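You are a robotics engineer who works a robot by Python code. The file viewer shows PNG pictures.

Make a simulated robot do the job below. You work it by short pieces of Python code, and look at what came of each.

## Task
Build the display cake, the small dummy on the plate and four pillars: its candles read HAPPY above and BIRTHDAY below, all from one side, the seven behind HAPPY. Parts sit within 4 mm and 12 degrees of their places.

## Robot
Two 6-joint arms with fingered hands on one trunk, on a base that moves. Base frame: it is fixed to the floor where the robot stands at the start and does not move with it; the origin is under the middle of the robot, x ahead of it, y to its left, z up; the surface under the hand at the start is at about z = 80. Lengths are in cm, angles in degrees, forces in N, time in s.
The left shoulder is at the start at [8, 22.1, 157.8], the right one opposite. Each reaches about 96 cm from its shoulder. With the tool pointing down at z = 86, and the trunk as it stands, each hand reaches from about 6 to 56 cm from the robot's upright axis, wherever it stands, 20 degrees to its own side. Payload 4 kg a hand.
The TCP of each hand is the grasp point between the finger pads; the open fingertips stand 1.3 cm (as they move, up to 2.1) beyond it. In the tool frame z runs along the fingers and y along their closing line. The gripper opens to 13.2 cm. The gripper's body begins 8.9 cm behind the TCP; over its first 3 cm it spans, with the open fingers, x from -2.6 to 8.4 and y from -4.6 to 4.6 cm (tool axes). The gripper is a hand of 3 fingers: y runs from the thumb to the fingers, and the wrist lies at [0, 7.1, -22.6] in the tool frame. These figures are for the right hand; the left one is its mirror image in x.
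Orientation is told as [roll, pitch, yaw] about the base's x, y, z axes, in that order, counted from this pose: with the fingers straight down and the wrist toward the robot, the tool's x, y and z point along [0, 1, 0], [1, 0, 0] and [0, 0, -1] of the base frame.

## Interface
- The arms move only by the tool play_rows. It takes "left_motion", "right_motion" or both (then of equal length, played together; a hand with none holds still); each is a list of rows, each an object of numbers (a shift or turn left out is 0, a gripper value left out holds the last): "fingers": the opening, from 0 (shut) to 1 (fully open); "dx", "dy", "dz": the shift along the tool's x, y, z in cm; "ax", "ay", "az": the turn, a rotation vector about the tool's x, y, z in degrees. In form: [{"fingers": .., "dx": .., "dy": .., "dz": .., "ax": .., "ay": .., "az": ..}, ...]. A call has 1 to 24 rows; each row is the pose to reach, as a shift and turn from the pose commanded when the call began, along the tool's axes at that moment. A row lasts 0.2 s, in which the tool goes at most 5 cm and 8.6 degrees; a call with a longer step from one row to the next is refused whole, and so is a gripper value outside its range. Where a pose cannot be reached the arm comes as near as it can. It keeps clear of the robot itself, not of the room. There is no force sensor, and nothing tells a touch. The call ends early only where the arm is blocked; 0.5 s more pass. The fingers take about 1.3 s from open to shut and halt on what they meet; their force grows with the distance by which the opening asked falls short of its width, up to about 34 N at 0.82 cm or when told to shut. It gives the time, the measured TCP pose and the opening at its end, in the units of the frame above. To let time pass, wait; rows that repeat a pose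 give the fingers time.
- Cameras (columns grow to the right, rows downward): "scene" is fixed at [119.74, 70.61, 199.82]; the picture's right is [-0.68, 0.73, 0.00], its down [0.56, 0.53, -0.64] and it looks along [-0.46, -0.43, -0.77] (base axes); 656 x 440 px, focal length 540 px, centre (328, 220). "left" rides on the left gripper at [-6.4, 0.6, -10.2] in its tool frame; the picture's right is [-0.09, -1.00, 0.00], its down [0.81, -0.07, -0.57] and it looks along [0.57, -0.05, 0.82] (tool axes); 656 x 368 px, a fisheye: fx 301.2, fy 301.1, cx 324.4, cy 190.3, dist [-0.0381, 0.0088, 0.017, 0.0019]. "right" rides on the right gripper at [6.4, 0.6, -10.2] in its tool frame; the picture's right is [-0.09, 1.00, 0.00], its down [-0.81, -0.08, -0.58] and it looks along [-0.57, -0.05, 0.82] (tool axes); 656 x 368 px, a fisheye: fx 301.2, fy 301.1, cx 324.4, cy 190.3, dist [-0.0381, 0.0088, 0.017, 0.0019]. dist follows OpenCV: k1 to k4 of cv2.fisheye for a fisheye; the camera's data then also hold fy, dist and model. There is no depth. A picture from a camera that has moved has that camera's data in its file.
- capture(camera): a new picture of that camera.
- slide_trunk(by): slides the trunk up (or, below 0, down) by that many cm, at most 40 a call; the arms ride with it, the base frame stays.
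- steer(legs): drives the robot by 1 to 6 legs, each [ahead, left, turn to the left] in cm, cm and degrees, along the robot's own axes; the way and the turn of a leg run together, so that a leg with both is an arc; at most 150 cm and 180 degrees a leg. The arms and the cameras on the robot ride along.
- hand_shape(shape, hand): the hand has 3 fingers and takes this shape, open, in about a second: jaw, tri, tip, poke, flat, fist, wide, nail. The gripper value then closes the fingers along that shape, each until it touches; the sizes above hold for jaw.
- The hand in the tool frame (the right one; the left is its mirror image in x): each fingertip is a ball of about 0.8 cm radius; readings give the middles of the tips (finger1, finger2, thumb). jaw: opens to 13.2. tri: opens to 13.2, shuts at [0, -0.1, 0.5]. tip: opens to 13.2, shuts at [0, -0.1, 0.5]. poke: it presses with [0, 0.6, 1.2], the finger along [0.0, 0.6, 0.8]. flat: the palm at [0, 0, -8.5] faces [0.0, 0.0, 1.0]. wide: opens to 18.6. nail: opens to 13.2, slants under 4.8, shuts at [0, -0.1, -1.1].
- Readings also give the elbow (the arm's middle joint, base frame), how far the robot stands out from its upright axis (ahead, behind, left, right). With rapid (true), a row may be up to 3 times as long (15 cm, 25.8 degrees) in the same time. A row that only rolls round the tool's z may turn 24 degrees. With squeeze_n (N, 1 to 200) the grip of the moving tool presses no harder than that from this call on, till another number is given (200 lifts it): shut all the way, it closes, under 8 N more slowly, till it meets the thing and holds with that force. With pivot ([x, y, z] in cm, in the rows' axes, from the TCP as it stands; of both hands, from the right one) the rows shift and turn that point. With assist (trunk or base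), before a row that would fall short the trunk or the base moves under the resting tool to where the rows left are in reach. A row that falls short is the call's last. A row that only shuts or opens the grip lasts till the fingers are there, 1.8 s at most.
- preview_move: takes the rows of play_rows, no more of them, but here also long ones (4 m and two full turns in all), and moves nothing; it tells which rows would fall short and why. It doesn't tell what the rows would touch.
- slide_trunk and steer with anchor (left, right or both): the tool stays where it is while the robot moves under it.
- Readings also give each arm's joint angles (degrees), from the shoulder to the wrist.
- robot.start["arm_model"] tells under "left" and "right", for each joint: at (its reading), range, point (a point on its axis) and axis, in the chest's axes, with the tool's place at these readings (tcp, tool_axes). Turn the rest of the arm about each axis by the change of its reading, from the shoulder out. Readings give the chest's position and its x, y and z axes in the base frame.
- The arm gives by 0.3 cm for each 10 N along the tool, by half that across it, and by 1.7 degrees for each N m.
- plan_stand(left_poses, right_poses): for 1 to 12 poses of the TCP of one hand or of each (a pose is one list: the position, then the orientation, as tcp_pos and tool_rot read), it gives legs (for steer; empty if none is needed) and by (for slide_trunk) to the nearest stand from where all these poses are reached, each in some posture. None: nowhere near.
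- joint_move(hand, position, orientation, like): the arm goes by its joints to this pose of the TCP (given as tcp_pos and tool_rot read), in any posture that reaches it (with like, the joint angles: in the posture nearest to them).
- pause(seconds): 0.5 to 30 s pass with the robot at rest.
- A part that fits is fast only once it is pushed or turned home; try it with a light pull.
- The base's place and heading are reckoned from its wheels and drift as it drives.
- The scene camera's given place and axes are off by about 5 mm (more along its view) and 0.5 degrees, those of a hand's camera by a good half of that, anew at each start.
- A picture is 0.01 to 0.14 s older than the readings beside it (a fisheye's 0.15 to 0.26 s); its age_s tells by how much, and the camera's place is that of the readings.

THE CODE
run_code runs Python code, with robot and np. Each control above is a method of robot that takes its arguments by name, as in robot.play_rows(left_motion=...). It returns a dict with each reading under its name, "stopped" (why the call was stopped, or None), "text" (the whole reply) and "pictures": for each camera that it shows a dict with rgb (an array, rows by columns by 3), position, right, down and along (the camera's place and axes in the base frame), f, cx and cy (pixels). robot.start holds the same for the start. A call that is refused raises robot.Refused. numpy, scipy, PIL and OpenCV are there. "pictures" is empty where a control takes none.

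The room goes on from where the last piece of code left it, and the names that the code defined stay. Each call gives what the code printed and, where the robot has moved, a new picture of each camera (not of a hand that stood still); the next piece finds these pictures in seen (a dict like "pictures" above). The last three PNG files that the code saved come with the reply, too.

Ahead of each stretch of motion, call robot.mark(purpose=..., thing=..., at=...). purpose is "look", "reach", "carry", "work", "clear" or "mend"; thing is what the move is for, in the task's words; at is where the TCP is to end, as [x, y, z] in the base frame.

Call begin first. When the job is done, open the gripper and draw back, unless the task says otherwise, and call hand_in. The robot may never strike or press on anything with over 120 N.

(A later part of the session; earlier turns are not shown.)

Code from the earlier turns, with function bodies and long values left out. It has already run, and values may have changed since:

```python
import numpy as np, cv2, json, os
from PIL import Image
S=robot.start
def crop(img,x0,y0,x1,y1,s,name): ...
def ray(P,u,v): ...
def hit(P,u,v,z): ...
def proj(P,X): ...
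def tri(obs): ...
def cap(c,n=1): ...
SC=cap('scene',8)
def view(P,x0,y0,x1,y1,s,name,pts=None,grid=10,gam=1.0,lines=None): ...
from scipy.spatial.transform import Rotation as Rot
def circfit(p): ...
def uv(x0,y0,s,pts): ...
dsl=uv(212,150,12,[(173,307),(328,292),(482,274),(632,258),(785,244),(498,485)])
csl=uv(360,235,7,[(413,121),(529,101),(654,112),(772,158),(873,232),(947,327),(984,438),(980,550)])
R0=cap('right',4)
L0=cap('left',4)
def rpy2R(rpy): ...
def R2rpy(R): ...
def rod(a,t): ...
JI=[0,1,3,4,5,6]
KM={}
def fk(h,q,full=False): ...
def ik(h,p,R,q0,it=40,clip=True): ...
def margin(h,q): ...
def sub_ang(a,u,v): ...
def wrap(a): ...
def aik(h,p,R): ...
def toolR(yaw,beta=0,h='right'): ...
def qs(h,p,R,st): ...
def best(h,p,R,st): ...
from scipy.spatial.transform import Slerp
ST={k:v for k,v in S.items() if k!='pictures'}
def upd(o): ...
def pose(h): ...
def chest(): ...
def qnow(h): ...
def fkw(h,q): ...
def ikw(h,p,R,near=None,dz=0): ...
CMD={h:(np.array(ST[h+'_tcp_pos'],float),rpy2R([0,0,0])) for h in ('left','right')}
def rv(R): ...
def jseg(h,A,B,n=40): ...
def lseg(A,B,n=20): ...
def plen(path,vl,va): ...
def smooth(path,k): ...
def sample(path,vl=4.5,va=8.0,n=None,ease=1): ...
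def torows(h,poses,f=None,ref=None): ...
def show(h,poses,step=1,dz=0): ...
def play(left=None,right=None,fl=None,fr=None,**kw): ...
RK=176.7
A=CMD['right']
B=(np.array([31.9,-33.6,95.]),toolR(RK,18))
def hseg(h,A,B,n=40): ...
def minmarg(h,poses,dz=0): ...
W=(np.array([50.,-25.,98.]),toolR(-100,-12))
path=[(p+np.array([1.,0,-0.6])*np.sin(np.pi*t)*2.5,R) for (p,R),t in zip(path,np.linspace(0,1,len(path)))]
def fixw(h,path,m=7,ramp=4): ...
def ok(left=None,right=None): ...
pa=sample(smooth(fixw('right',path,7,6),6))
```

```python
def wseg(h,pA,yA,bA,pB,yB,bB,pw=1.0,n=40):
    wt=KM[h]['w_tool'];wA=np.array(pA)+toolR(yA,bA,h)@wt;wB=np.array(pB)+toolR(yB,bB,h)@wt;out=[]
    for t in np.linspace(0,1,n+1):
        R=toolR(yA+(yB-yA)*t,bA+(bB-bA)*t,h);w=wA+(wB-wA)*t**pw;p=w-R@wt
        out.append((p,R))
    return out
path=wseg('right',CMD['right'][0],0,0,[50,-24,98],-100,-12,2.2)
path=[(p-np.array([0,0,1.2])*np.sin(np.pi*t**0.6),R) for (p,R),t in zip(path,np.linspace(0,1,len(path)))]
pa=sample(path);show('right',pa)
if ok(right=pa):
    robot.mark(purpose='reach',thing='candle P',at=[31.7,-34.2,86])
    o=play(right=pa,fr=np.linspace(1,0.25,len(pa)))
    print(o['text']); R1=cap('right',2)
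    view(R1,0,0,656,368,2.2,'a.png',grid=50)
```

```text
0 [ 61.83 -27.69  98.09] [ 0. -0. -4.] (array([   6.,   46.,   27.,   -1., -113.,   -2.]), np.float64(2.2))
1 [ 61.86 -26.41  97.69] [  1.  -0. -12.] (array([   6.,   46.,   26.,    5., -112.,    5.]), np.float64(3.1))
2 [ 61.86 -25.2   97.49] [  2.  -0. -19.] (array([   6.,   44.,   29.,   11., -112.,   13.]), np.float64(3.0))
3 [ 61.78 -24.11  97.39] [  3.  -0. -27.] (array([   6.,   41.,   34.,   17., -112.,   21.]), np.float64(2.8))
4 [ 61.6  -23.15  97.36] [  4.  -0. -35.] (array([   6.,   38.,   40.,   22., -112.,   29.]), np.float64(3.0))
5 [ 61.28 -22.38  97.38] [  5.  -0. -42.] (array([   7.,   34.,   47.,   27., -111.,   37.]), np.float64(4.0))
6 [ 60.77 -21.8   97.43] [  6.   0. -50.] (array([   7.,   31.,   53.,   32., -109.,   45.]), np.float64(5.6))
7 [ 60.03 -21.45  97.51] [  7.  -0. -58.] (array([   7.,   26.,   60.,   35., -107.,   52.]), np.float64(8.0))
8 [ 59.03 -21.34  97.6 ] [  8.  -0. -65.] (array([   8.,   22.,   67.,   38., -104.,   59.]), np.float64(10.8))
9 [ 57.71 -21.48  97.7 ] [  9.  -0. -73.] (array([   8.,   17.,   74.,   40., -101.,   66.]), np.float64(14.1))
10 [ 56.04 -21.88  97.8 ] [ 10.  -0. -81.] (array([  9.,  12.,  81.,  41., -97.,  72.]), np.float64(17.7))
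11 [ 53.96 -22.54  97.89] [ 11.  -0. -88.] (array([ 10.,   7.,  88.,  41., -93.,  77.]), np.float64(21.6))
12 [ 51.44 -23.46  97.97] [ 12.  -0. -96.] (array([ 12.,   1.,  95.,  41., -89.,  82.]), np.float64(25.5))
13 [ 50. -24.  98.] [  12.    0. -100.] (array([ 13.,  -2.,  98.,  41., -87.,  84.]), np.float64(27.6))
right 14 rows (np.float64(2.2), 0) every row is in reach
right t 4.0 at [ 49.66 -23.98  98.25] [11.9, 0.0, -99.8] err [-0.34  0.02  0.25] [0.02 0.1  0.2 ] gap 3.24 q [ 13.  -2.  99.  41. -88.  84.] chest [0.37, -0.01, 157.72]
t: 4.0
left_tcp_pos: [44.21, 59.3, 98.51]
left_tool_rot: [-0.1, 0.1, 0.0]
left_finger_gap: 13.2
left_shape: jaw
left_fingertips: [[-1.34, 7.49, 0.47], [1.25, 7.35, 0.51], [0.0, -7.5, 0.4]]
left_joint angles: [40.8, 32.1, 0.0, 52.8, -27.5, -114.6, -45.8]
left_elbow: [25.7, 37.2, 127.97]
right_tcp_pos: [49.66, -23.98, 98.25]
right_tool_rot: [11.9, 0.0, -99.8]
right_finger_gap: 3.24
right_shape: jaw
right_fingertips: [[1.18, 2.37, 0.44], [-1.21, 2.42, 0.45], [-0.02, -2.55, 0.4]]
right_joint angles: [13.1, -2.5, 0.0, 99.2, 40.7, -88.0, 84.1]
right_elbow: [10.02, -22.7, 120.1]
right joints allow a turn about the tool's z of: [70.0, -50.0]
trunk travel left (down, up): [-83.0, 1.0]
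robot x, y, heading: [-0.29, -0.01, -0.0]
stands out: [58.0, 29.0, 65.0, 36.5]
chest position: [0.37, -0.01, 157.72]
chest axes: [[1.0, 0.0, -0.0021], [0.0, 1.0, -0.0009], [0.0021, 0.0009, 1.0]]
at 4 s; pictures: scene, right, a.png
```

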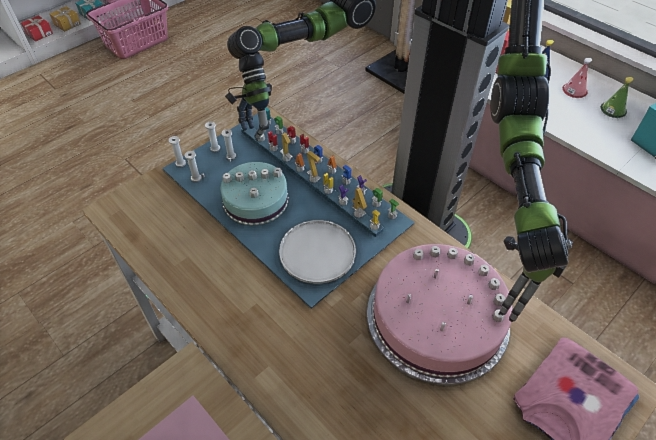

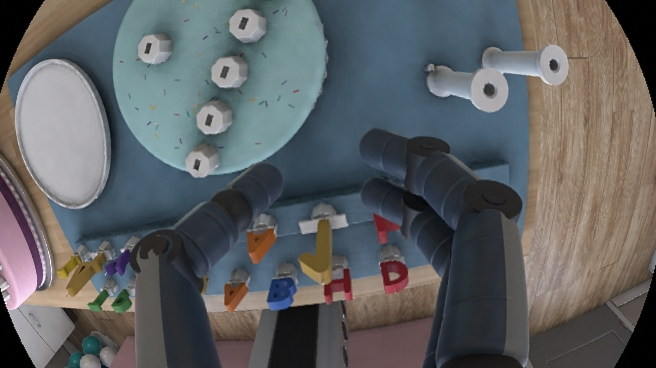

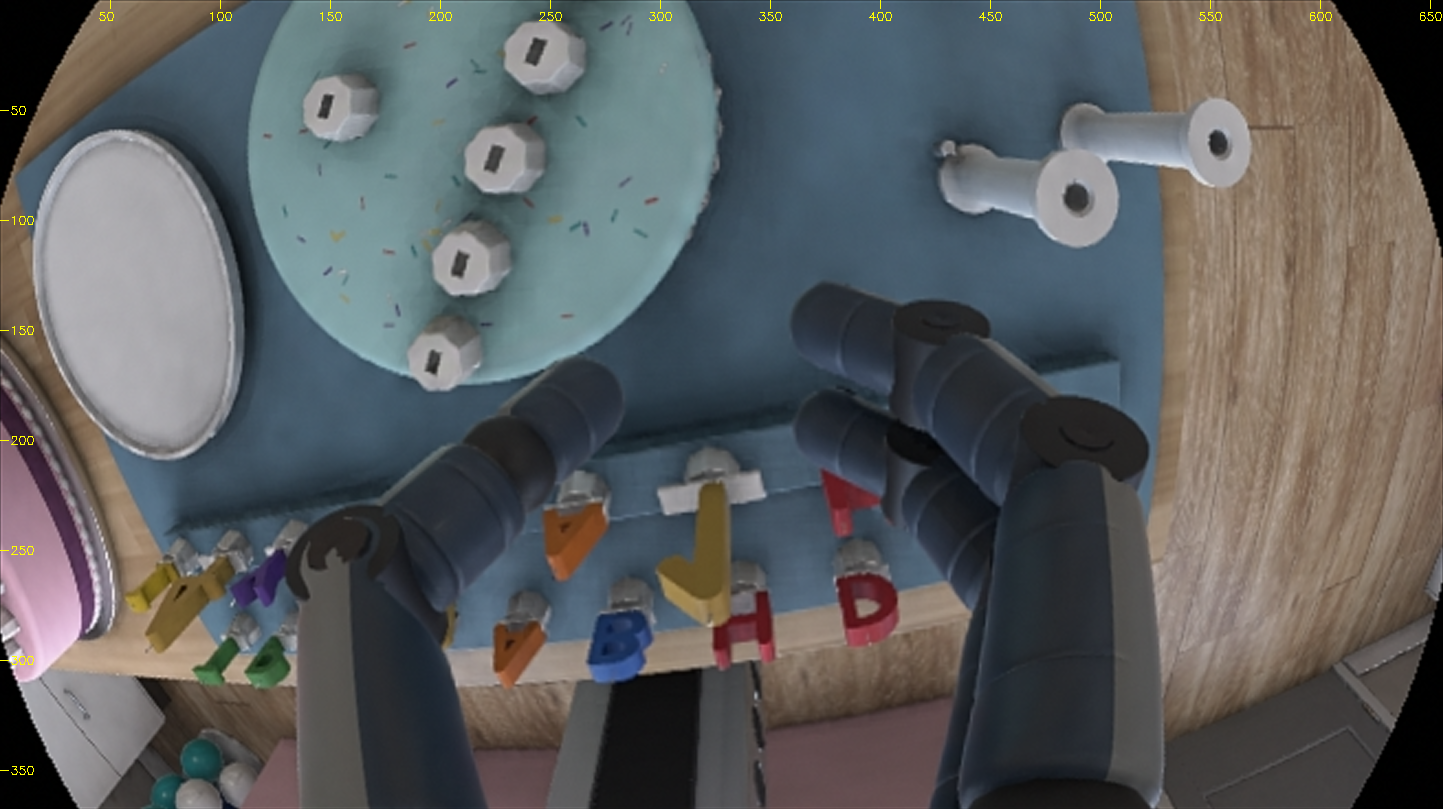

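```python
from scipy import ndimage as ndi
SC2=cap('scene',6)
def gray(P): 
    a=P['f32'] if 'f32' in P else P['rgb'].astype(np.float32); return a.mean(2)
def darkspot(P,u,v,rad=8,frac=0.5,s=6,ret=False):
    "centre of the dark opening nearest (u,v) on a light top"
    g=gray(P);x0=int(round(u))-rad;y0=int(round(v))-rad;n=2*rad+1
    M=np.array([[s,0,(0.5-x0)*s-0.5],[0,s,(0.5-y0)*s-0.5]],float)
    im=cv2.warpAffine(g,M,(n*s,n*s),flags=cv2.INTER_CUBIC,borderMode=cv2.BORDER_REPLICATE)
    yy,xx=np.mgrid[:n*s,:n*s];U=(xx+.5)/s-.5+x0;V=(yy+.5)/s-.5+y0;d=np.hypot(U-u,V-v)
    sm=ndi.gaussian_filter(im,s*.5);i=np.argmin(np.where(d<max(2,rad*.45),sm,999));seed=np.unravel_index(i,im.shape)
    lo=sm[seed];hi=np.percentile(im[d<rad],75)
    for it in range(3):
        lab,_=ndi.label(im<lo+(hi-lo)*frac);m=lab==lab[seed]
        dist=ndi.distance_transform_edt(~m);ring=(dist>1.2*s)&(dist<2.4*s)
        if ring.any(): hi=np.median(im[ring])
        core=ndi.distance_transform_edt(m)>0.9*s
        if core.sum()>s*s: lo=np.percentile(im[core],65)
    c=np.array([U[m].mean(),V[m].mean()])
    if ret: return c,np.c_[U[m],V[m]]
    return c
PICS={};OBS=[];LM={}
CAL={'left':np.zeros(6),'right':np.zeros(6),'scene':np.zeros(6)};DP={};STAND={0:np.zeros(3)};cur_stand=0
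def addpic(name,P,cam):
    P['cam']=cam;P['name']=name;P['stand']=cur_stand;PICS[name]=P;DP[name]=np.zeros(6);return P
def rmat(v):
    t=np.sqrt(v@v); return np.eye(3) if t<1e-12 else rod(v/t,t)
def camof(P,cal=None,dp=None,sd=None):
    cal=CAL[P['cam']] if cal is None else cal; dp=DP.get(P.get('name'),np.zeros(6)) if dp is None else dp
    if 'Rc' not in P:
        U,_,V=np.linalg.svd(np.c_[P['right'],P['down'],P['along']]);P['Rc']=U@V
    R=P['Rc'];t=P['position']+R@cal[:3];R=R@rmat(np.radians(cal[3:]))
    t=t+dp[:3];R=rmat(np.radians(dp[3:]))@R
    Q={k:P[k] for k in ('f','fy','cx','cy','dist','model','rgb','f32') if k in P}
    Q.update(position=t,right=R[:,0],down=R[:,1],along=R[:,2]);return Q
def obs(pic,lm,uv_,sig=0.3):
    global OBS
    OBS=[o for o in OBS if not(o[0]==pic and o[1]==lm)];OBS.append((pic,lm,np.array(uv_,float),sig))
addpic('S0',SC,'scene');addpic('S1',SC2,'scene');addpic('R0',R0,'right');addpic('R1',R1,'right');addpic('L0',L0,'left')
for i,(u,v) in zip([4,3,2,1,0,5],dsl): obs('S0','d%d'%i,darkspot(SC,u,v,3) if i!=2 else (u,v),0.25)
for i,(u,v) in zip(range(7,-1,-1),csl):
    if i: obs('S0','c%d'%i,darkspot(SC,u,v,3),0.25)
obs('S0','f0',darkspot(SC,260.3,134.4,3),.25);obs('R0','f0',darkspot(R0,130.3,165.5,5))
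for n_,u,v in [('d4',312,29),('d3',263,3)][:1]: obs('R0',n_,darkspot(R0,u,v,11))
for n_,u,v in [('d3',243,23),('d2',224,72),('d1',209,120),('d0',197,164),('d5',148,48)]: obs('R1',n_,darkspot(R1,u,v,10))
for n_,u,v in [('c0',258,75),('c1',325,45)]: obs('L0',n_,darkspot(L0,u,v,11))
view(SC2,160,112,245,190,12,'a.png');view(R1,420,30,580,125,8,'b.png',gam=.9);view(R1,150,0,340,130,7,'c.png',pts=[o[2] for o in OBS if o[0]=='R1'])
for o in OBS: print(o)
```

```text
('S0', 'd4', array([225.97, 175.11]), 0.25)
('S0', 'd3', array([238.97, 173.97]), 0.25)
('S0', 'd2', array([251.71, 172.38]), 0.25)
('S0', 'd1', array([264.17, 171.07]), 0.25)
('S0', 'd0', array([276.91, 169.89]), 0.25)
('S0', 'd5', array([253.13, 189.99]), 0.25)
('S0', 'c7', array([418.67, 251.74]), 0.25)
('S0', 'c6', array([435.07, 248.81]), 0.25)
('S0', 'c5', array([452.83, 250.62]), 0.25)
('S0', 'c4', array([470.03, 257.15]), 0.25)
('S0', 'c3', array([484.25, 267.61]), 0.25)
('S0', 'c2', array([494.84, 281.41]), 0.25)
('S0', 'c1', array([500.17, 297.13]), 0.25)
('S0', 'f0', array([260.24, 134.52]), 0.25)
('R0', 'f0', array([130.56, 165.48]), 0.3)
('R0', 'd4', array([312.03,  29.59]), 0.3)
('R1', 'd3', array([243.  ,  22.91]), 0.3)
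('R1', 'd2', array([224.22,  71.69]), 0.3)
('R1', 'd1', array([208.55, 119.81]), 0.3)
('R1', 'd0', array([196.49, 164.33]), 0.3)
('R1', 'd5', array([147.63,  47.91]), 0.3)
('L0', 'c0', array([257.77,  75.22]), 0.3)
('L0', 'c1', array([324.48,  45.2 ]), 0.3)
at 4 s; pictures: a.png, b.png, c.png
```

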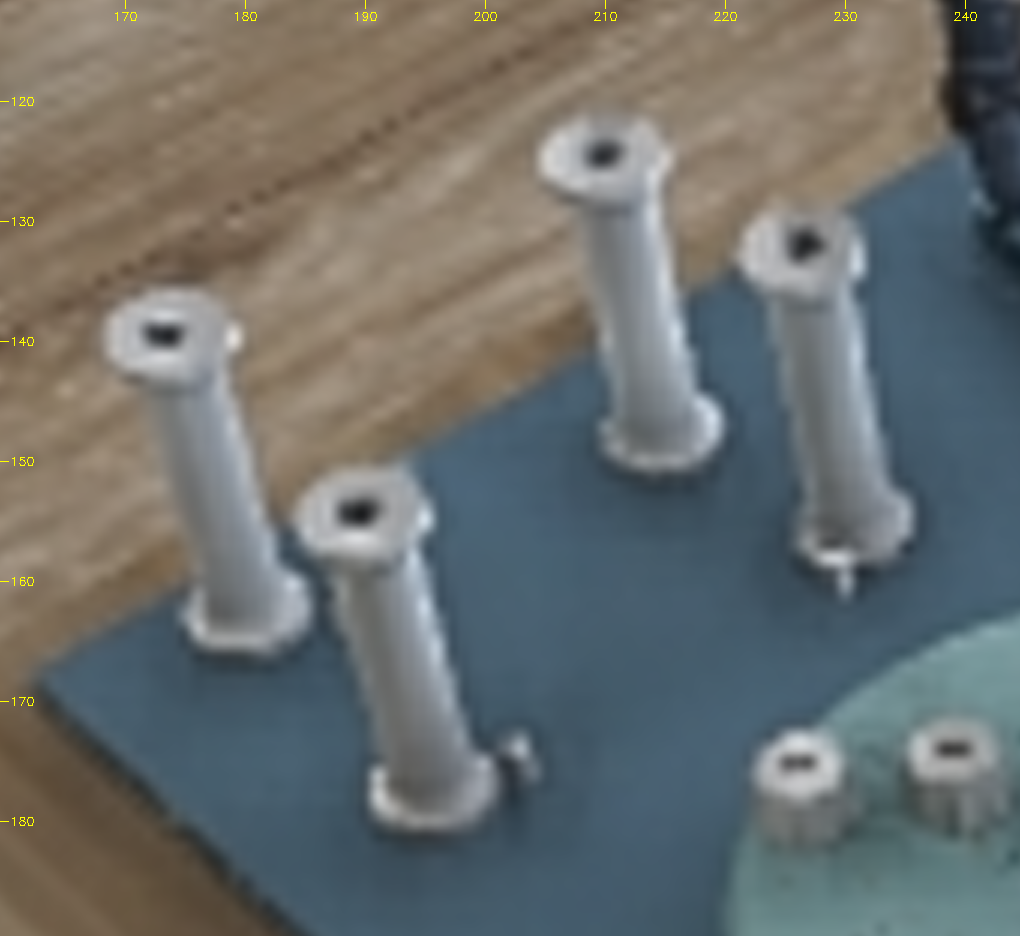

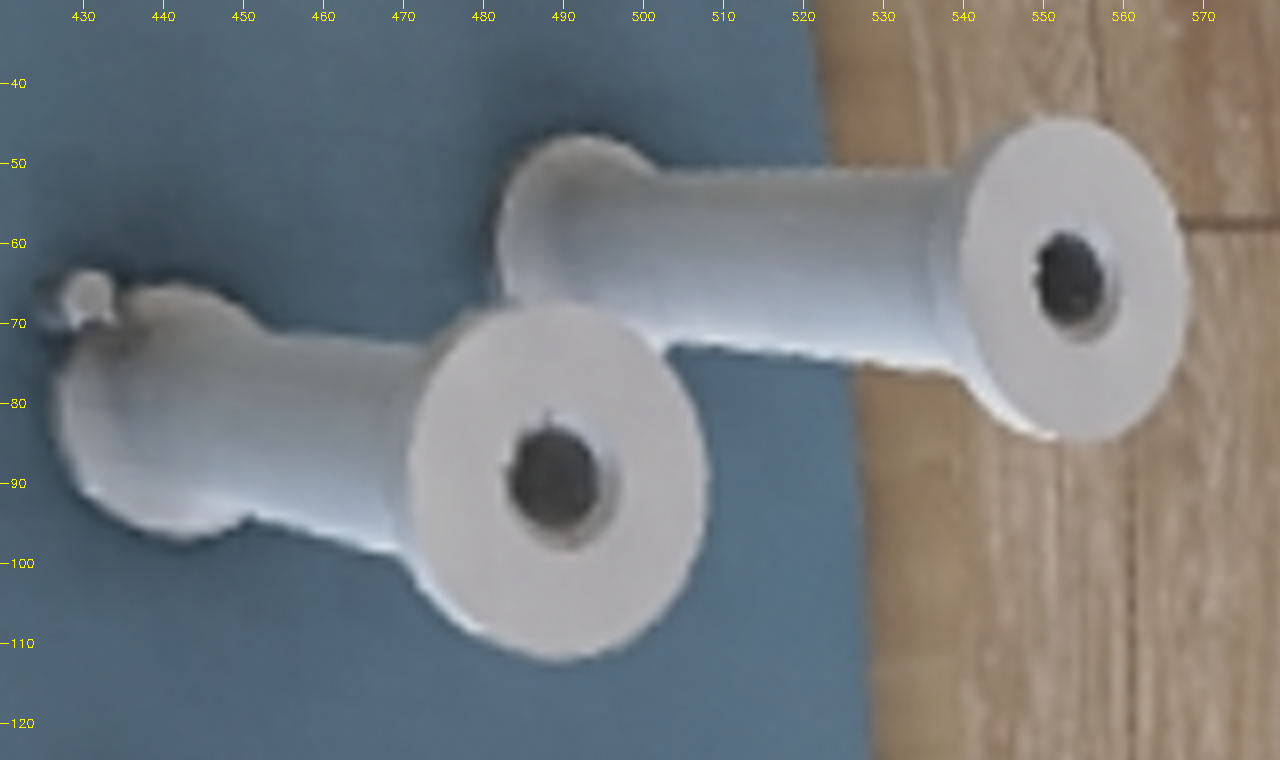

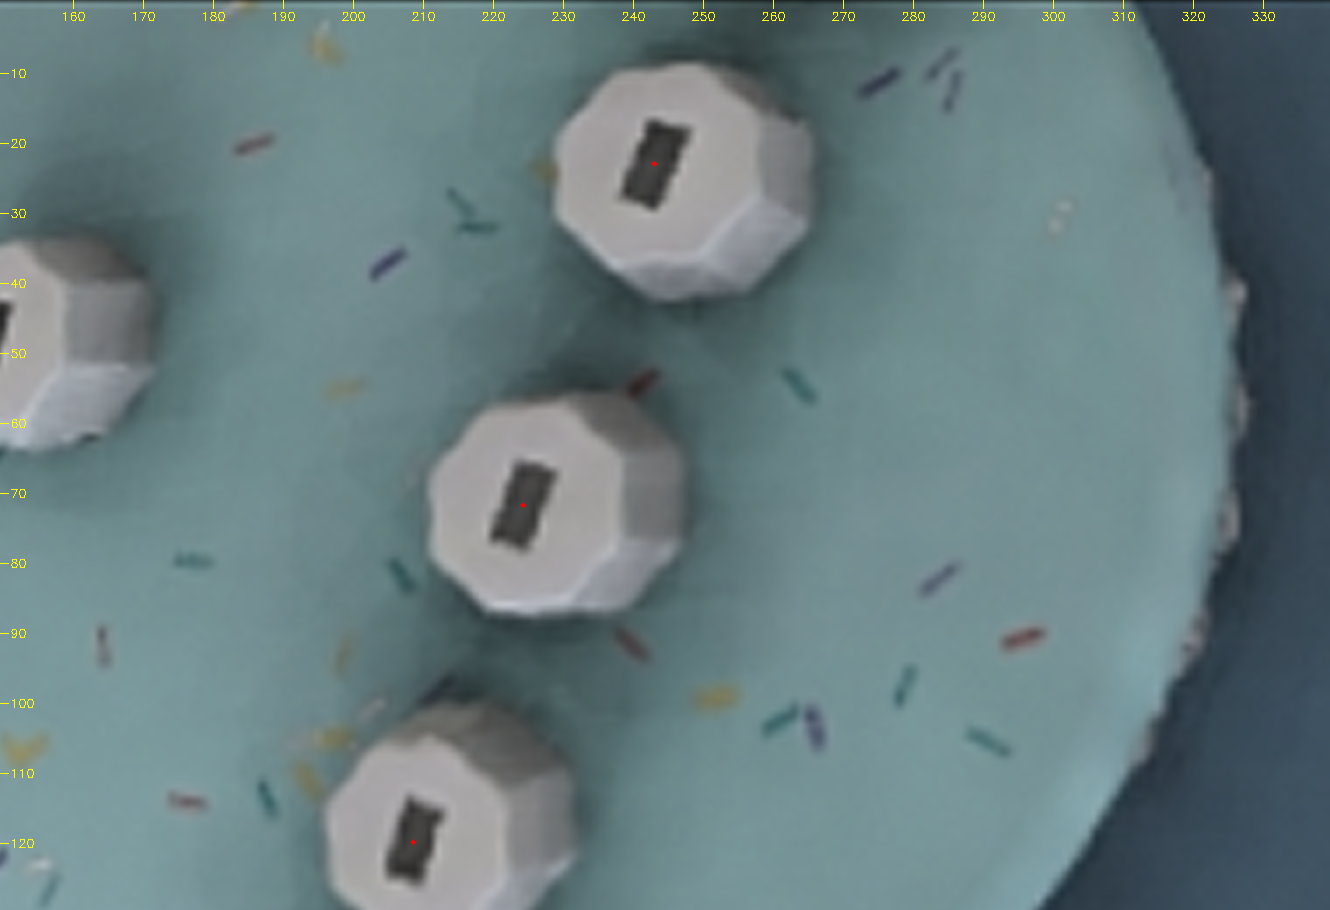

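```python
def ob(pic,x0,y0,s,d,sig=0.4):
    for n_,p in d.items(): obs(pic,n_,uv(x0,y0,s,[p])[0],sig)
ob('S1',160,112,12,dict(p0=(802,245),p1=(603,156),p2=(361,512),p3=(166,335)),.3)
ob('R1',420,30,8,dict(p0=(559,480),p1=(1075,280)),.3)
ob('R0',180,130,6,dict(p0=(110,508),p1=(314,812),p2=(1094,467),p3=(1055,888)),.3)
ob('R1',150,0,7,dict(s0=(880,83),s1=(799,386),s2=(939,579),s3=(1023,638),s4=(989,742),s5=(905,686),s6=(815,728),s7=(781,720),s8=(1060,216)),.3)
ob('R0',170,0,4,dict(s0=(432,123),s1=(254,64),s2=(136,135),s3=(101,181),s4=(50,158),s5=(81,115),s6=(65,64),s7=(71,47),s8=(330,214)),.4)
from scipy.sparse import lil_matrix
PRI={}   # landmark priors: name -> (xyz, sigma xyz)
EXTRA=[] # (landmark names, function of their positions -> residuals)
SIGP={}  # picture -> pose sigmas
def ba(pics=None,cal=('left','right','scene'),fixed=(),verbose=True):
    O=[o for o in OBS if pics is None or o[0] in pics]
    names=sorted({o[1] for o in O})
    for n_ in names:
        if n_ not in LM:
            oo=[o for o in O if o[1]==n_]
            LM[n_]=tri([(camof(PICS[o[0]]),*o[2]) for o in oo])[0] if len(oo)>1 else hit(camof(PICS[oo[0][0]]),*oo[0][2],90)
    free=[n_ for n_ in names if n_ not in fixed]
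    pn=sorted({o[0] for o in O});pf=[p for p in pn if PICS[p]['cam']!='scene']
    ix={};k=0
    for c in cal: ix['C',c]=slice(k,k+6);k+=6
    for p in pf: ix['P',p]=slice(k,k+6);k+=6
    for n_ in free: ix['L',n_]=slice(k,k+3);k+=3
    x=np.zeros(k)
    D={'C':CAL,'P':DP,'L':LM}
    for (a,b),s in ix.items(): x[s]=D[a][b]
    g=lambda x,a,b: x[ix[a,b]] if (a,b) in ix else D[a][b]
    blocks=[]
    for p in pn:
        oo=[o for o in O if o[0]==p];U=np.array([o[2] for o in oo]);W_=np.array([1/o[3] for o in oo])[:,None]
        def f(x,p=p,oo=oo,U=U,W_=W_):
            Q=camof(PICS[p],g(x,'C',PICS[p]['cam']),g(x,'P',p))
            return ((proj(Q,np.array([g(x,'L',o[1]) for o in oo]))-U)*W_).ravel()
        blocks.append((f,[('C',PICS[p]['cam']),('P',p)]+[('L',o[1]) for o in oo],True))
    for c in cal:
        sg=np.array([.5,.5,.8,.5,.5,.5]) if c=='scene' else np.array([.25,.25,.25,.3,.3,.3])
        blocks.append((lambda x,c=c,sg=sg:g(x,'C',c)/sg,[('C',c)],False))
    for p in pf:
        sg=SIGP.get(p,np.array([.04,.04,.04,.08,.08,.08]))
        blocks.append((lambda x,p=p,sg=sg:g(x,'P',p)/sg,[('P',p)],False))
    for n_ in free:
        m,sg=PRI.get(n_,(LM[n_].copy(),30.))
        blocks.append((lambda x,n_=n_,m=m,sg=sg:(g(x,'L',n_)-m)/sg,[('L',n_)],False))
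    for ns,fn in EXTRA:
        if all(n_ in LM for n_ in ns) and any(n_ in free for n_ in ns):
            blocks.append((lambda x,ns=ns,fn=fn:np.atleast_1d(fn(np.array([g(x,'L',n_) for n_ in ns]))),[('L',n_) for n_ in ns],False))
    for it in range(12):
        H=np.zeros((k,k));b=np.zeros(k);cost=0
        for f,keys,rob in blocks:
            idx=np.concatenate([np.arange(k)[ix[q]] for q in keys if q in ix]+[np.zeros(0,int)]).astype(int)
            r=f(x);J=np.zeros((len(r),len(idx)))
            for j,i in enumerate(idx):
                x[i]+=1e-4;J[:,j]=(f(x)-r)/1e-4;x[i]-=1e-4
            w=1/(1+(r/3)**2)**(0.5) if rob and it>1 else np.ones(len(r))
            H[np.ix_(idx,idx)]+=J.T@(J*w[:,None]);b[idx]+=J.T@(r*w);cost+=r@r
        d=-np.linalg.solve(H,b);x+=d
        if np.abs(d).max()<1e-3 and it>2:break
    for (a,b_),s in ix.items(): D[a][b_]=x[s].copy()
    sd=np.sqrt(np.diag(np.linalg.inv(H)));global SD;SD={q:sd[s] for q,s in ix.items()}
    if verbose:
        print('cost',round(cost,1),'n',2*len(O))
        for c in cal: print(c,CAL[c],SD['C',c])
        for p in pf: print(p,DP[p])
    for o in O:
        e=proj(camof(PICS[o[0]]),LM[o[1]])-o[2]
        if np.abs(e).max()>2.5*o[3]: print('  res',o[0],o[1],e)
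def level(ns,sig=0.02): EXTRA.append((ns,lambda X:(X[:,2]-X[:,2].mean())/sig))
level(['d%d'%i for i in range(6)]);level(['c%d'%i for i in range(8)]);level(['p%d'%i for i in range(4)]);level(['s%d'%i for i in range(9)],.05)
EXTRA.append((['d%d'%i for i in range(5)],lambda X:(X[:-2,:2]+X[2:,:2]-2*X[1:-1,:2]).ravel()/0.01))
def arc(X):
    d=np.linalg.norm(np.diff(X[:,:2],axis=0),axis=1);a=np.unwrap(np.arctan2(*np.diff(X[:,:2],axis=0).T[::-1]))
    return np.r_[(d-d.mean())/0.01,(np.diff(a)-np.diff(a).mean())/0.003]
EXTRA.append((['c%d'%i for i in range(8)],arc))
ba()
for n_ in sorted(LM): print(n_,LM[n_],SD['L',n_])
def ortho(P,o,ex,ez,w,h_,s=60):
    "picture of the plane through o, spanned by ex (right) and ez (up)"
    Q=camof(P);a=(np.arange(int(w*s))+.5)/s-w/2;b=h_/2-(np.arange(int(h_*s))+.5)/s
    X=np.array(o)+a[None,:,None]*np.array(ex)+b[:,None,None]*np.array(ez)
    m=proj(Q,X.reshape(-1,3)).reshape(len(b),len(a),2).astype(np.float32)
    return cv2.remap(P['rgb'],m[...,0],m[...,1],cv2.INTER_CUBIC)
def gridon(im,s,w,h_,step=1.):
    im=np.ascontiguousarray(im)
    for x in np.arange(-np.floor(w/2/step)*step,w/2,step):
        for y in np.arange(-np.floor(h_/2/step)*step,h_/2,step):
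            cv2.drawMarker(im,(int((x+w/2)*s),int((y+h_/2)*s)),(255,0,0) if abs(x)+abs(y)<1e-6 else (255,255,0),cv2.MARKER_CROSS,7,1)
    return im
ry=np.array([np.cos(np.radians(86.7)),np.sin(np.radians(86.7)),0]);rx=np.array([ry[1],-ry[0],0]);UP=np.array([0,0,1.])
o_=LM['f0']+ry*9+rx*0.4
a=[gridon(ortho(P,o_+[0,0,2.5],-ry,UP,26,11,55),55,26,11) for P in (R0,R1)]
Image.fromarray(np.vstack(a)).save('a.png')
o_=LM['f0']+ry*9+rx*(-7.6+0.4)
a=[gridon(ortho(P,o_+[0,0,0],-ry,UP,36,8,42),42,36,8) for P in (R0,R1,SC)]
Image.fromarray(np.vstack(a)).save('b.png')
```

```text
cost 13.7 n 102
left [ 0.07  0.   -0.07  0.01  0.02  0.01] [0.23 0.22 0.23 0.29 0.3  0.29]
right [ 0.14 -0.12 -0.07  0.12 -0.1   0.03] [0.08 0.13 0.2  0.18 0.18 0.2 ]
scene [-0.01  0.32 -0.05 -0.11  0.1   0.14] [0.43 0.4  0.46 0.16 0.16 0.19]
L0 [-0. -0.  0. -0.  0.  0.]
R0 [-0.    0.01  0.02 -0.01  0.01  0.04]
R1 [ 0.   -0.01 -0.02  0.   -0.02 -0.05]
c0 [48.42 57.28 91.12] [0.23 0.24 0.3 ]
c1 [44.61 55.21 91.12] [0.24 0.23 0.3 ]
c2 [41.71 51.98 91.12] [0.25 0.23 0.3 ]
c3 [40.04 47.98 91.12] [0.25 0.22 0.3 ]
c4 [39.8  43.65 91.12] [0.25 0.21 0.3 ]
c5 [41.01 39.48 91.12] [0.24 0.2  0.3 ]
c6 [43.54 35.95 91.12] [0.23 0.2  0.3 ]
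c7 [47.09 33.47 91.12] [0.22 0.2  0.3 ]
d0 [ 50.38 -14.15  89.47] [0.06 0.07 0.24]
d1 [ 53.22 -16.38  89.48] [0.05 0.06 0.24]
d2 [ 56.06 -18.61  89.48] [0.05 0.06 0.24]
d3 [ 58.9  -20.84  89.47] [0.05 0.05 0.24]
d4 [ 61.75 -23.07  89.48] [0.06 0.06 0.24]
d5 [ 60.26 -13.25  89.47] [0.06 0.07 0.24]
f0 [ 39.76 -33.58  84.1 ] [0.22 0.18 0.35]
p0 [ 50.73 -35.74  90.81] [0.09 0.11 0.27]
p1 [ 51.88 -42.11  90.81] [0.1  0.15 0.27]
p2 [ 64.15 -36.15  90.81] [0.08 0.13 0.27]
p3 [ 63.44 -44.73  90.81] [0.11 0.17 0.27]
s0 [ 59.34 -22.93  87.82] [0.06 0.06 0.26]
s1 [ 56.43 -21.27  87.85] [0.05 0.06 0.26]
s2 [ 54.02 -22.07  87.84] [0.06 0.06 0.26]
s3 [ 53.18 -22.74  87.85] [0.06 0.06 0.26]
s4 [ 52.23 -22.08  87.83] [0.06 0.06 0.26]
s5 [ 53.04 -21.42  87.85] [0.06 0.06 0.26]
s6 [ 52.9  -20.38  87.84] [0.06 0.06 0.26]
s7 [ 53.09 -20.08  87.86] [0.06 0.06 0.26]
s8 [ 57.35 -24.28  87.84] [0.06 0.06 0.26]
at 4 s; pictures: a.png, b.png
```

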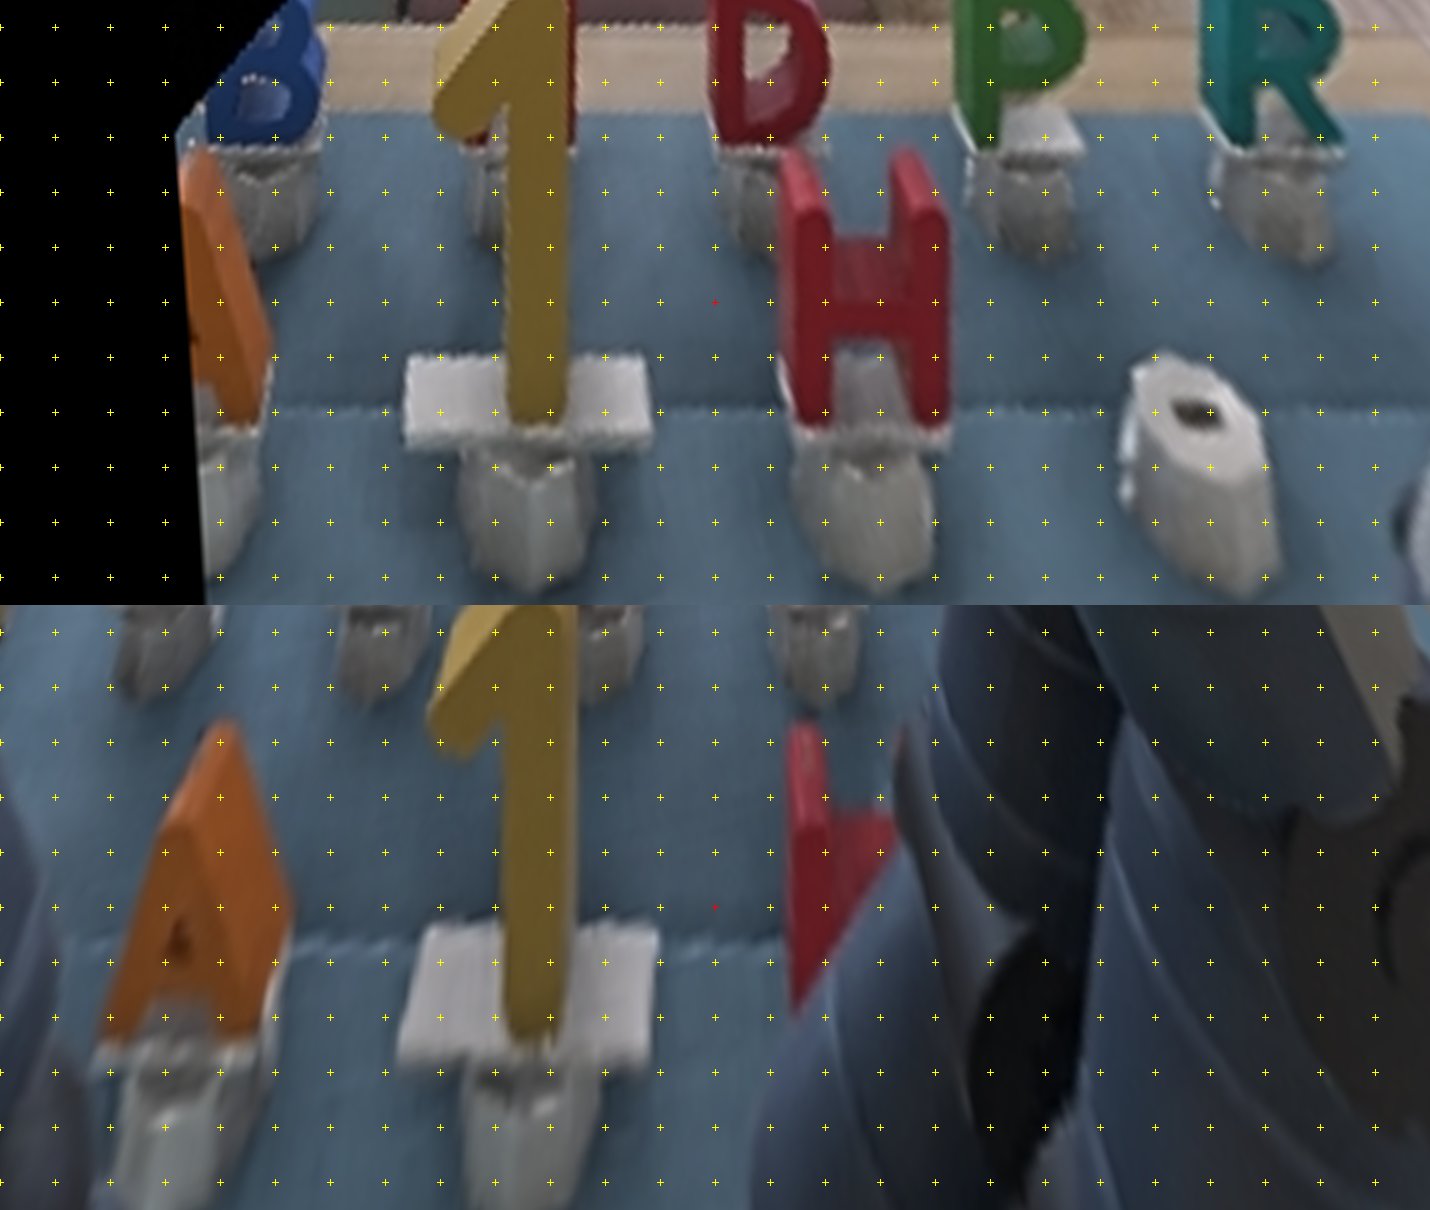

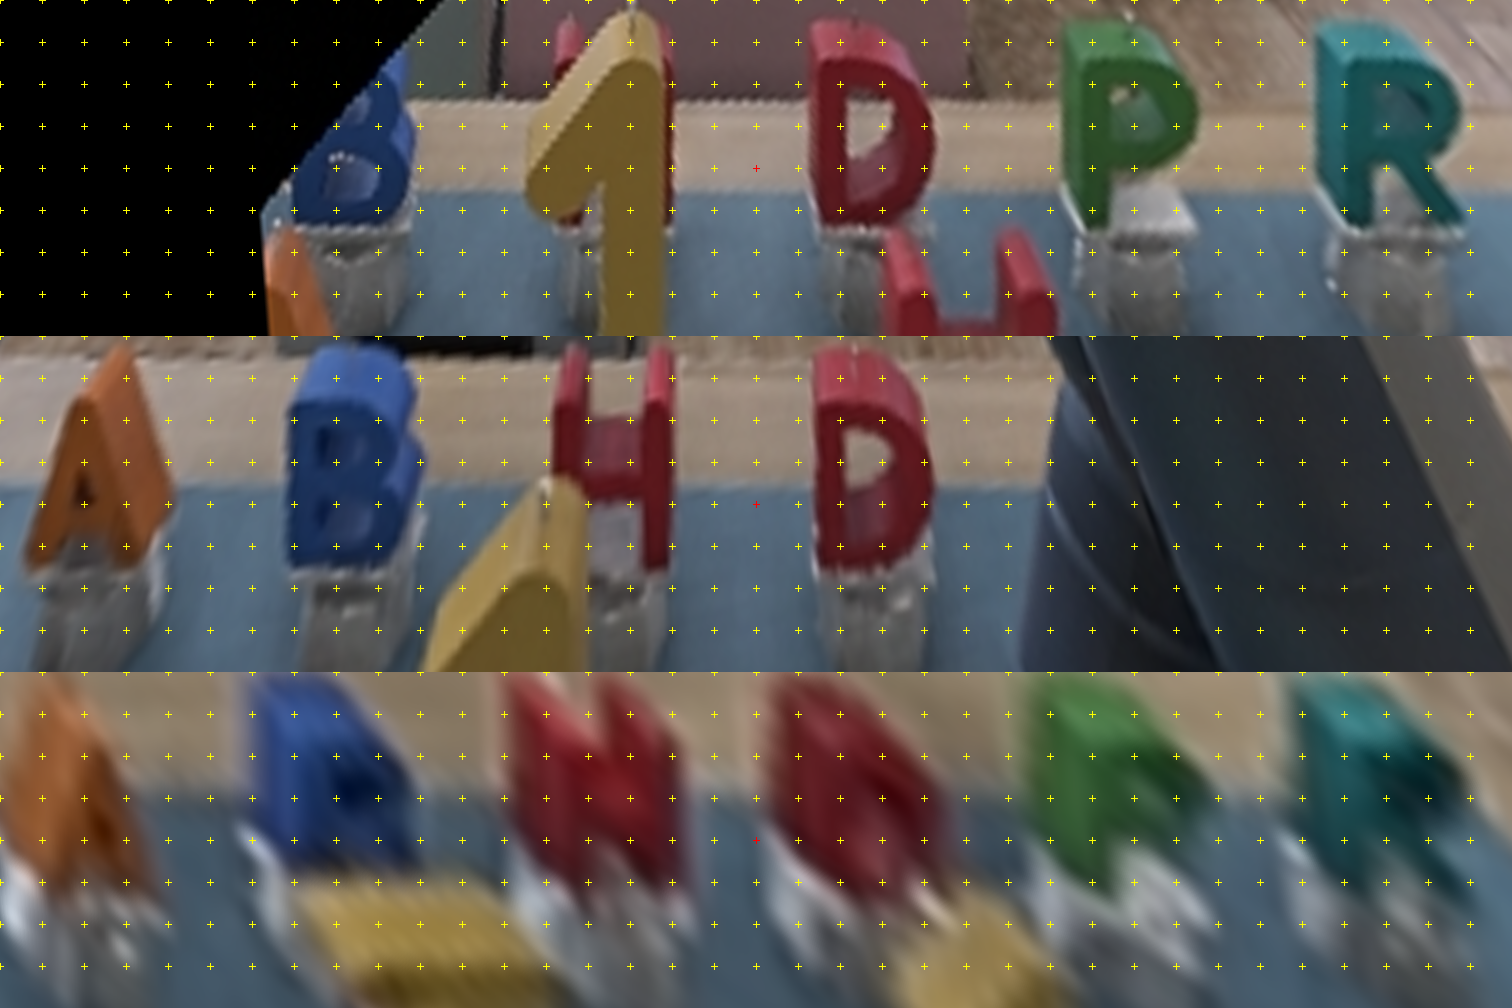

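```python
def tool_of(P,h=None):
    "tool pose that belongs to the picture (nominal mount)"
    h=h or P['cam'];camof(P);dp=DP.get(P.get('name'),np.zeros(6))
    R=P['Rc']@MOUNT[h][1].T; p=P['position']-R@MOUNT[h][0]
    D_=rmat(np.radians(dp[3:]));c=P['position']
    return c+dp[:3]+D_@(p-c),D_@R
MOUNT={}
for h,P in (('left',L0),('right',R0)):
    camof(P);p=np.array(S[h+'_tcp_pos']);R=rpy2R(S[h+'_tool_rot']);MOUNT[h]=(R.T@(P['position']-p),R.T@P['Rc']);print(MOUNT[h])
p,R=pose('right');print(R.T@(R1['position']-p),rv((R.T@R1['Rc'])@MOUNT['right'][1].T))
def camtool(h):
    "the calibrated camera in the tool frame"
    t,R=MOUNT[h];c=CAL[h];P=R0 if h=='right' else L0
    Q={k:P[k] for k in ('f','fy','cx','cy','dist','model')};t=t+R@c[:3];R=R@rmat(np.radians(c[3:]))
    Q.update(position=t,right=R[:,0],down=R[:,1],along=R[:,2]);return Q
def hitx(Q,u,v,x): w=ray(Q,u,v);return Q['position']+w*(x-Q['position'][0])/w[0]
Q=camtool('right')
print('thumb knuckle',hitx(Q,157,248,1.0),hitx(Q,130,262,.8),'finger knuckle',hitx(Q,494,200,2.2),hitx(Q,522,208,2.0),hitx(Q,428,146,2.1))
def ball(Q,c,r,n=40):
    d=np.array(c)-Q['position'];L=np.linalg.norm(d);d/=L;a=np.cross(d,[0,1,0]);a/=np.linalg.norm(a);b=np.cross(d,a)
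    t=np.linspace(0,2*np.pi,n);return proj(Q,np.array(c)-d*r*r/L+r*np.sqrt(1-r*r/L/L)*(np.cos(t)[:,None]*a+np.sin(t)[:,None]*b))
view(R1,220,110,440,230,6,'a.png',gam=.6,lines=[ball(Q,c,.8) for c in ST['right_fingertips']])
NEAR=lambda i:LM['f0']+rx*(-7.46)+ry*6.25*(i-1)+[0,0,-1.5]
FAR=lambda i:LM['f0']+ry*6.25*i
def grasp_pose(h,slot,yaw,beta,z0,dx=0.):
    R=toolR(yaw,beta,h);c=np.array(slot)+[0,0,0.3+z0]+toolR(yaw,0,h)[:,0]*dx
    return c-R@np.array([0,-0.05,0.43]),R
G=grasp_pose('right',NEAR(1),RK,15,3.3);print(G[0])
H_=(G[0]+[0,0,5.5],G[1]);A=CMD['right']
path=lseg(A,H_,30)
path=[(p+np.array([0,0,2.6])*np.sin(np.pi*t**1.6),R) for (p,R),t in zip(path,np.linspace(0,1,len(path)))]
pa=sample(path);show('right',pa)
if ok(right=pa):
    o=play(right=pa,fr=0.25); R2=addpic('R2',cap('right',2),'right')
    view(R2,0,0,656,368,2.2,'b.png',grid=50,pts=[proj(camof(R2),x) for x in (LM['f0'],NEAR(1),NEAR(0),NEAR(2))])
```

```text
(array([ -6.31,   0.64, -10.11]), array([[-0.09,  0.82,  0.57],
       [-1.  , -0.08, -0.05],
       [ 0.  , -0.57,  0.82]]))
(array([  6.45,   0.72, -10.16]), array([[-0.1 , -0.81, -0.57],
       [ 1.  , -0.08, -0.06],
       [-0.  , -0.58,  0.82]]))
[  6.63   0.63 -10.02] [-0.02  0.01 -0.16]
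thumb knuckle [ 1.   -4.88 -4.54] [ 0.8  -5.95 -5.  ] finger knuckle [ 2.2   4.68 -4.88] [ 2.    5.54 -5.09] [ 2.1   3.83 -1.68]
[ 32.26 -33.26  86.62]
0 [ 49.19 -24.42  97.79] [  11.    1. -104.] (array([ 13.,  -3.,  99.,  41., -86.,  87.]), np.float64(29.2))
1 [ 47.58 -25.26  97.53] [   9.    2. -111.] (array([ 15.,  -5., 101.,  41., -83.,  92.]), np.float64(31.6))
2 [ 45.97 -26.1   97.42] [   6.    4. -119.] (array([ 18.,  -7., 102.,  42., -81.,  98.]), np.float64(33.7))
3 [ 44.35 -26.95  97.38] [   4.    4. -126.] (array([ 20., -10., 104.,  42., -79., 103.]), np.float64(35.6))
4 [ 42.74 -27.79  97.37] [   1.    5. -134.] (array([ 23., -12., 106.,  42., -78., 108.]), np.float64(37.4))
5 [ 41.13 -28.63  97.3 ] [  -2.    5. -142.] (array([ 25., -14., 108.,  42., -76., 113.]), np.float64(39.2))
6 [ 39.52 -29.47  97.06] [  -4.    5. -149.] (array([ 28., -15., 109.,  41., -74., 118.]), np.float64(38.1))
7 [ 37.9  -30.31  96.56] [  -7.    4. -157.] (array([ 31., -17., 109.,  41., -72., 122.]), np.float64(37.6))
8 [ 36.29 -31.15  95.72] [  -9.    4. -165.] (array([ 35., -19., 109.,  40., -70., 126.]), np.float64(37.9))
9 [ 34.68 -32.    94.51] [ -12.    2. -172.] (array([ 38., -20., 108.,  40., -68., 129.]), np.float64(39.0))
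10 [ 33.06 -32.84  92.96] [ -14.    1. -180.] (array([ 42., -21., 106.,  39., -65., 132.]), np.float64(40.1))
11 [ 32.26 -33.26  92.12] [-15.   0. 177.] (array([ 44., -21., 105.,  39., -64., 133.]), np.float64(38.8))
right 12 rows (np.float64(29.2), 0) every row is in reach
right t 6.9 at [ 32.   -33.36  92.44] [-15.0, 0.1, 176.6] err [-0.26 -0.1   0.32] [-0.01 -0.1  -0.1 ] gap 3.26 q [ 46. -22. 106.  40. -65. 132.] chest [0.29, 0.07, 157.9]
at 7 s; pictures: scene, right, a.png, b.png
```

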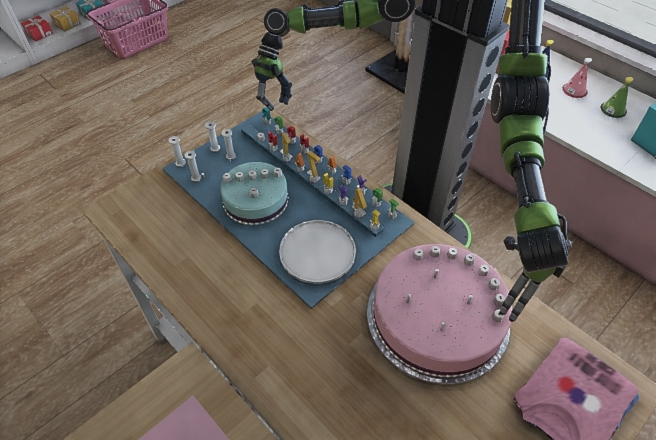

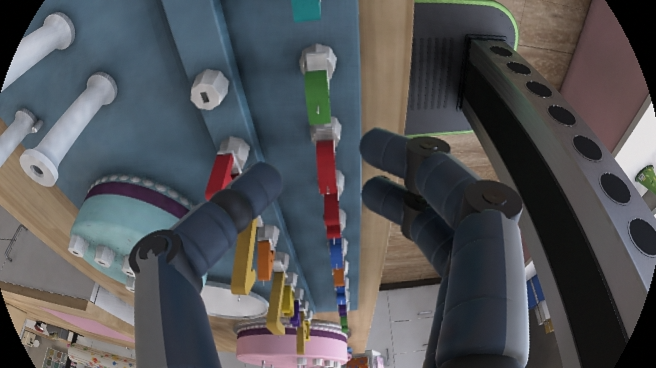

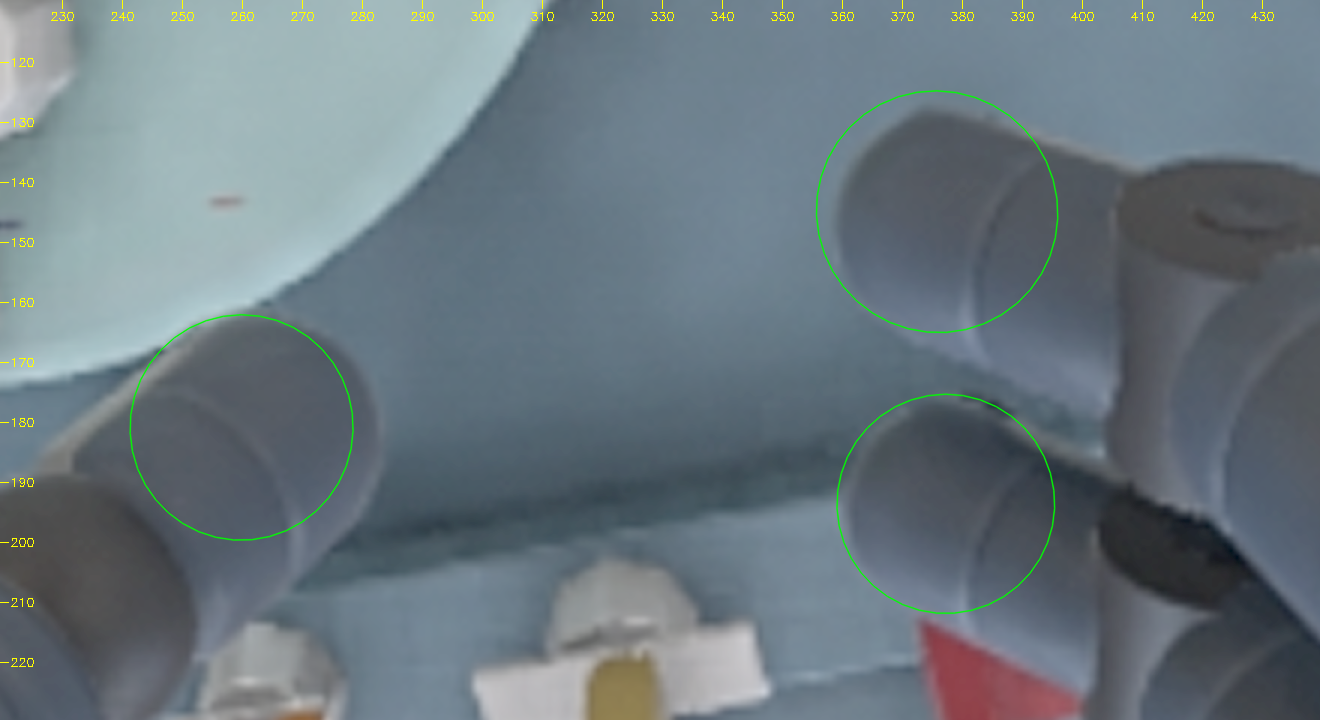

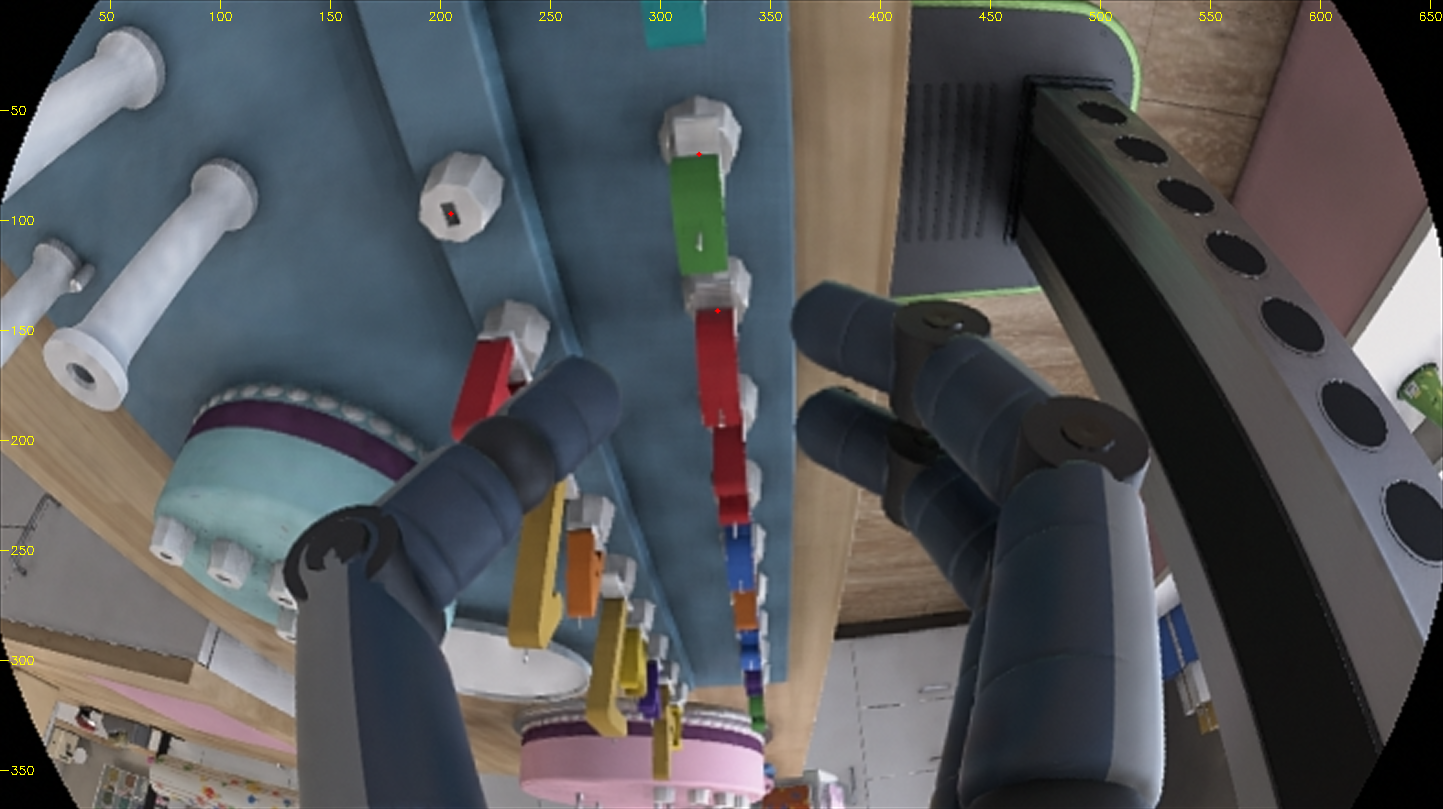

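```python
def autoslots(name,lms,rad=None,sig=.25):
    P=PICS[name];Q=camof(P)
    for n_ in lms:
        u,v=proj(Q,LM[n_]);d=np.linalg.norm(LM[n_]-Q['position']);r=rad or int(max(4,min(14,190/d)))
        c=darkspot(P,u,v,r);obs(name,n_,c,sig);print(name,n_,c,c-[u,v])
autoslots('R2',['f0'])
print(pose('right')[1].T@(R2['position']-pose('right')[0]))
Q=camof(R2)
view(R2,280,30,360,200,7,'a.png',gam=.8);view(R2,10,130,160,300,7,'b.png',pts=[proj(Q,LM[n_]) for n_ in ('p0','d4','d3','d2')]);view(R2,190,260,360,368,8,'c.png',gam=.8,pts=[proj(Q,LM['c%d'%i]) for i in range(8)])
```

```text
R2 f0 [204.42  96.93] [-0.06  0.23]
[  6.25   0.38 -10.01]
at 7 s; pictures: a.png, b.png, c.png
```

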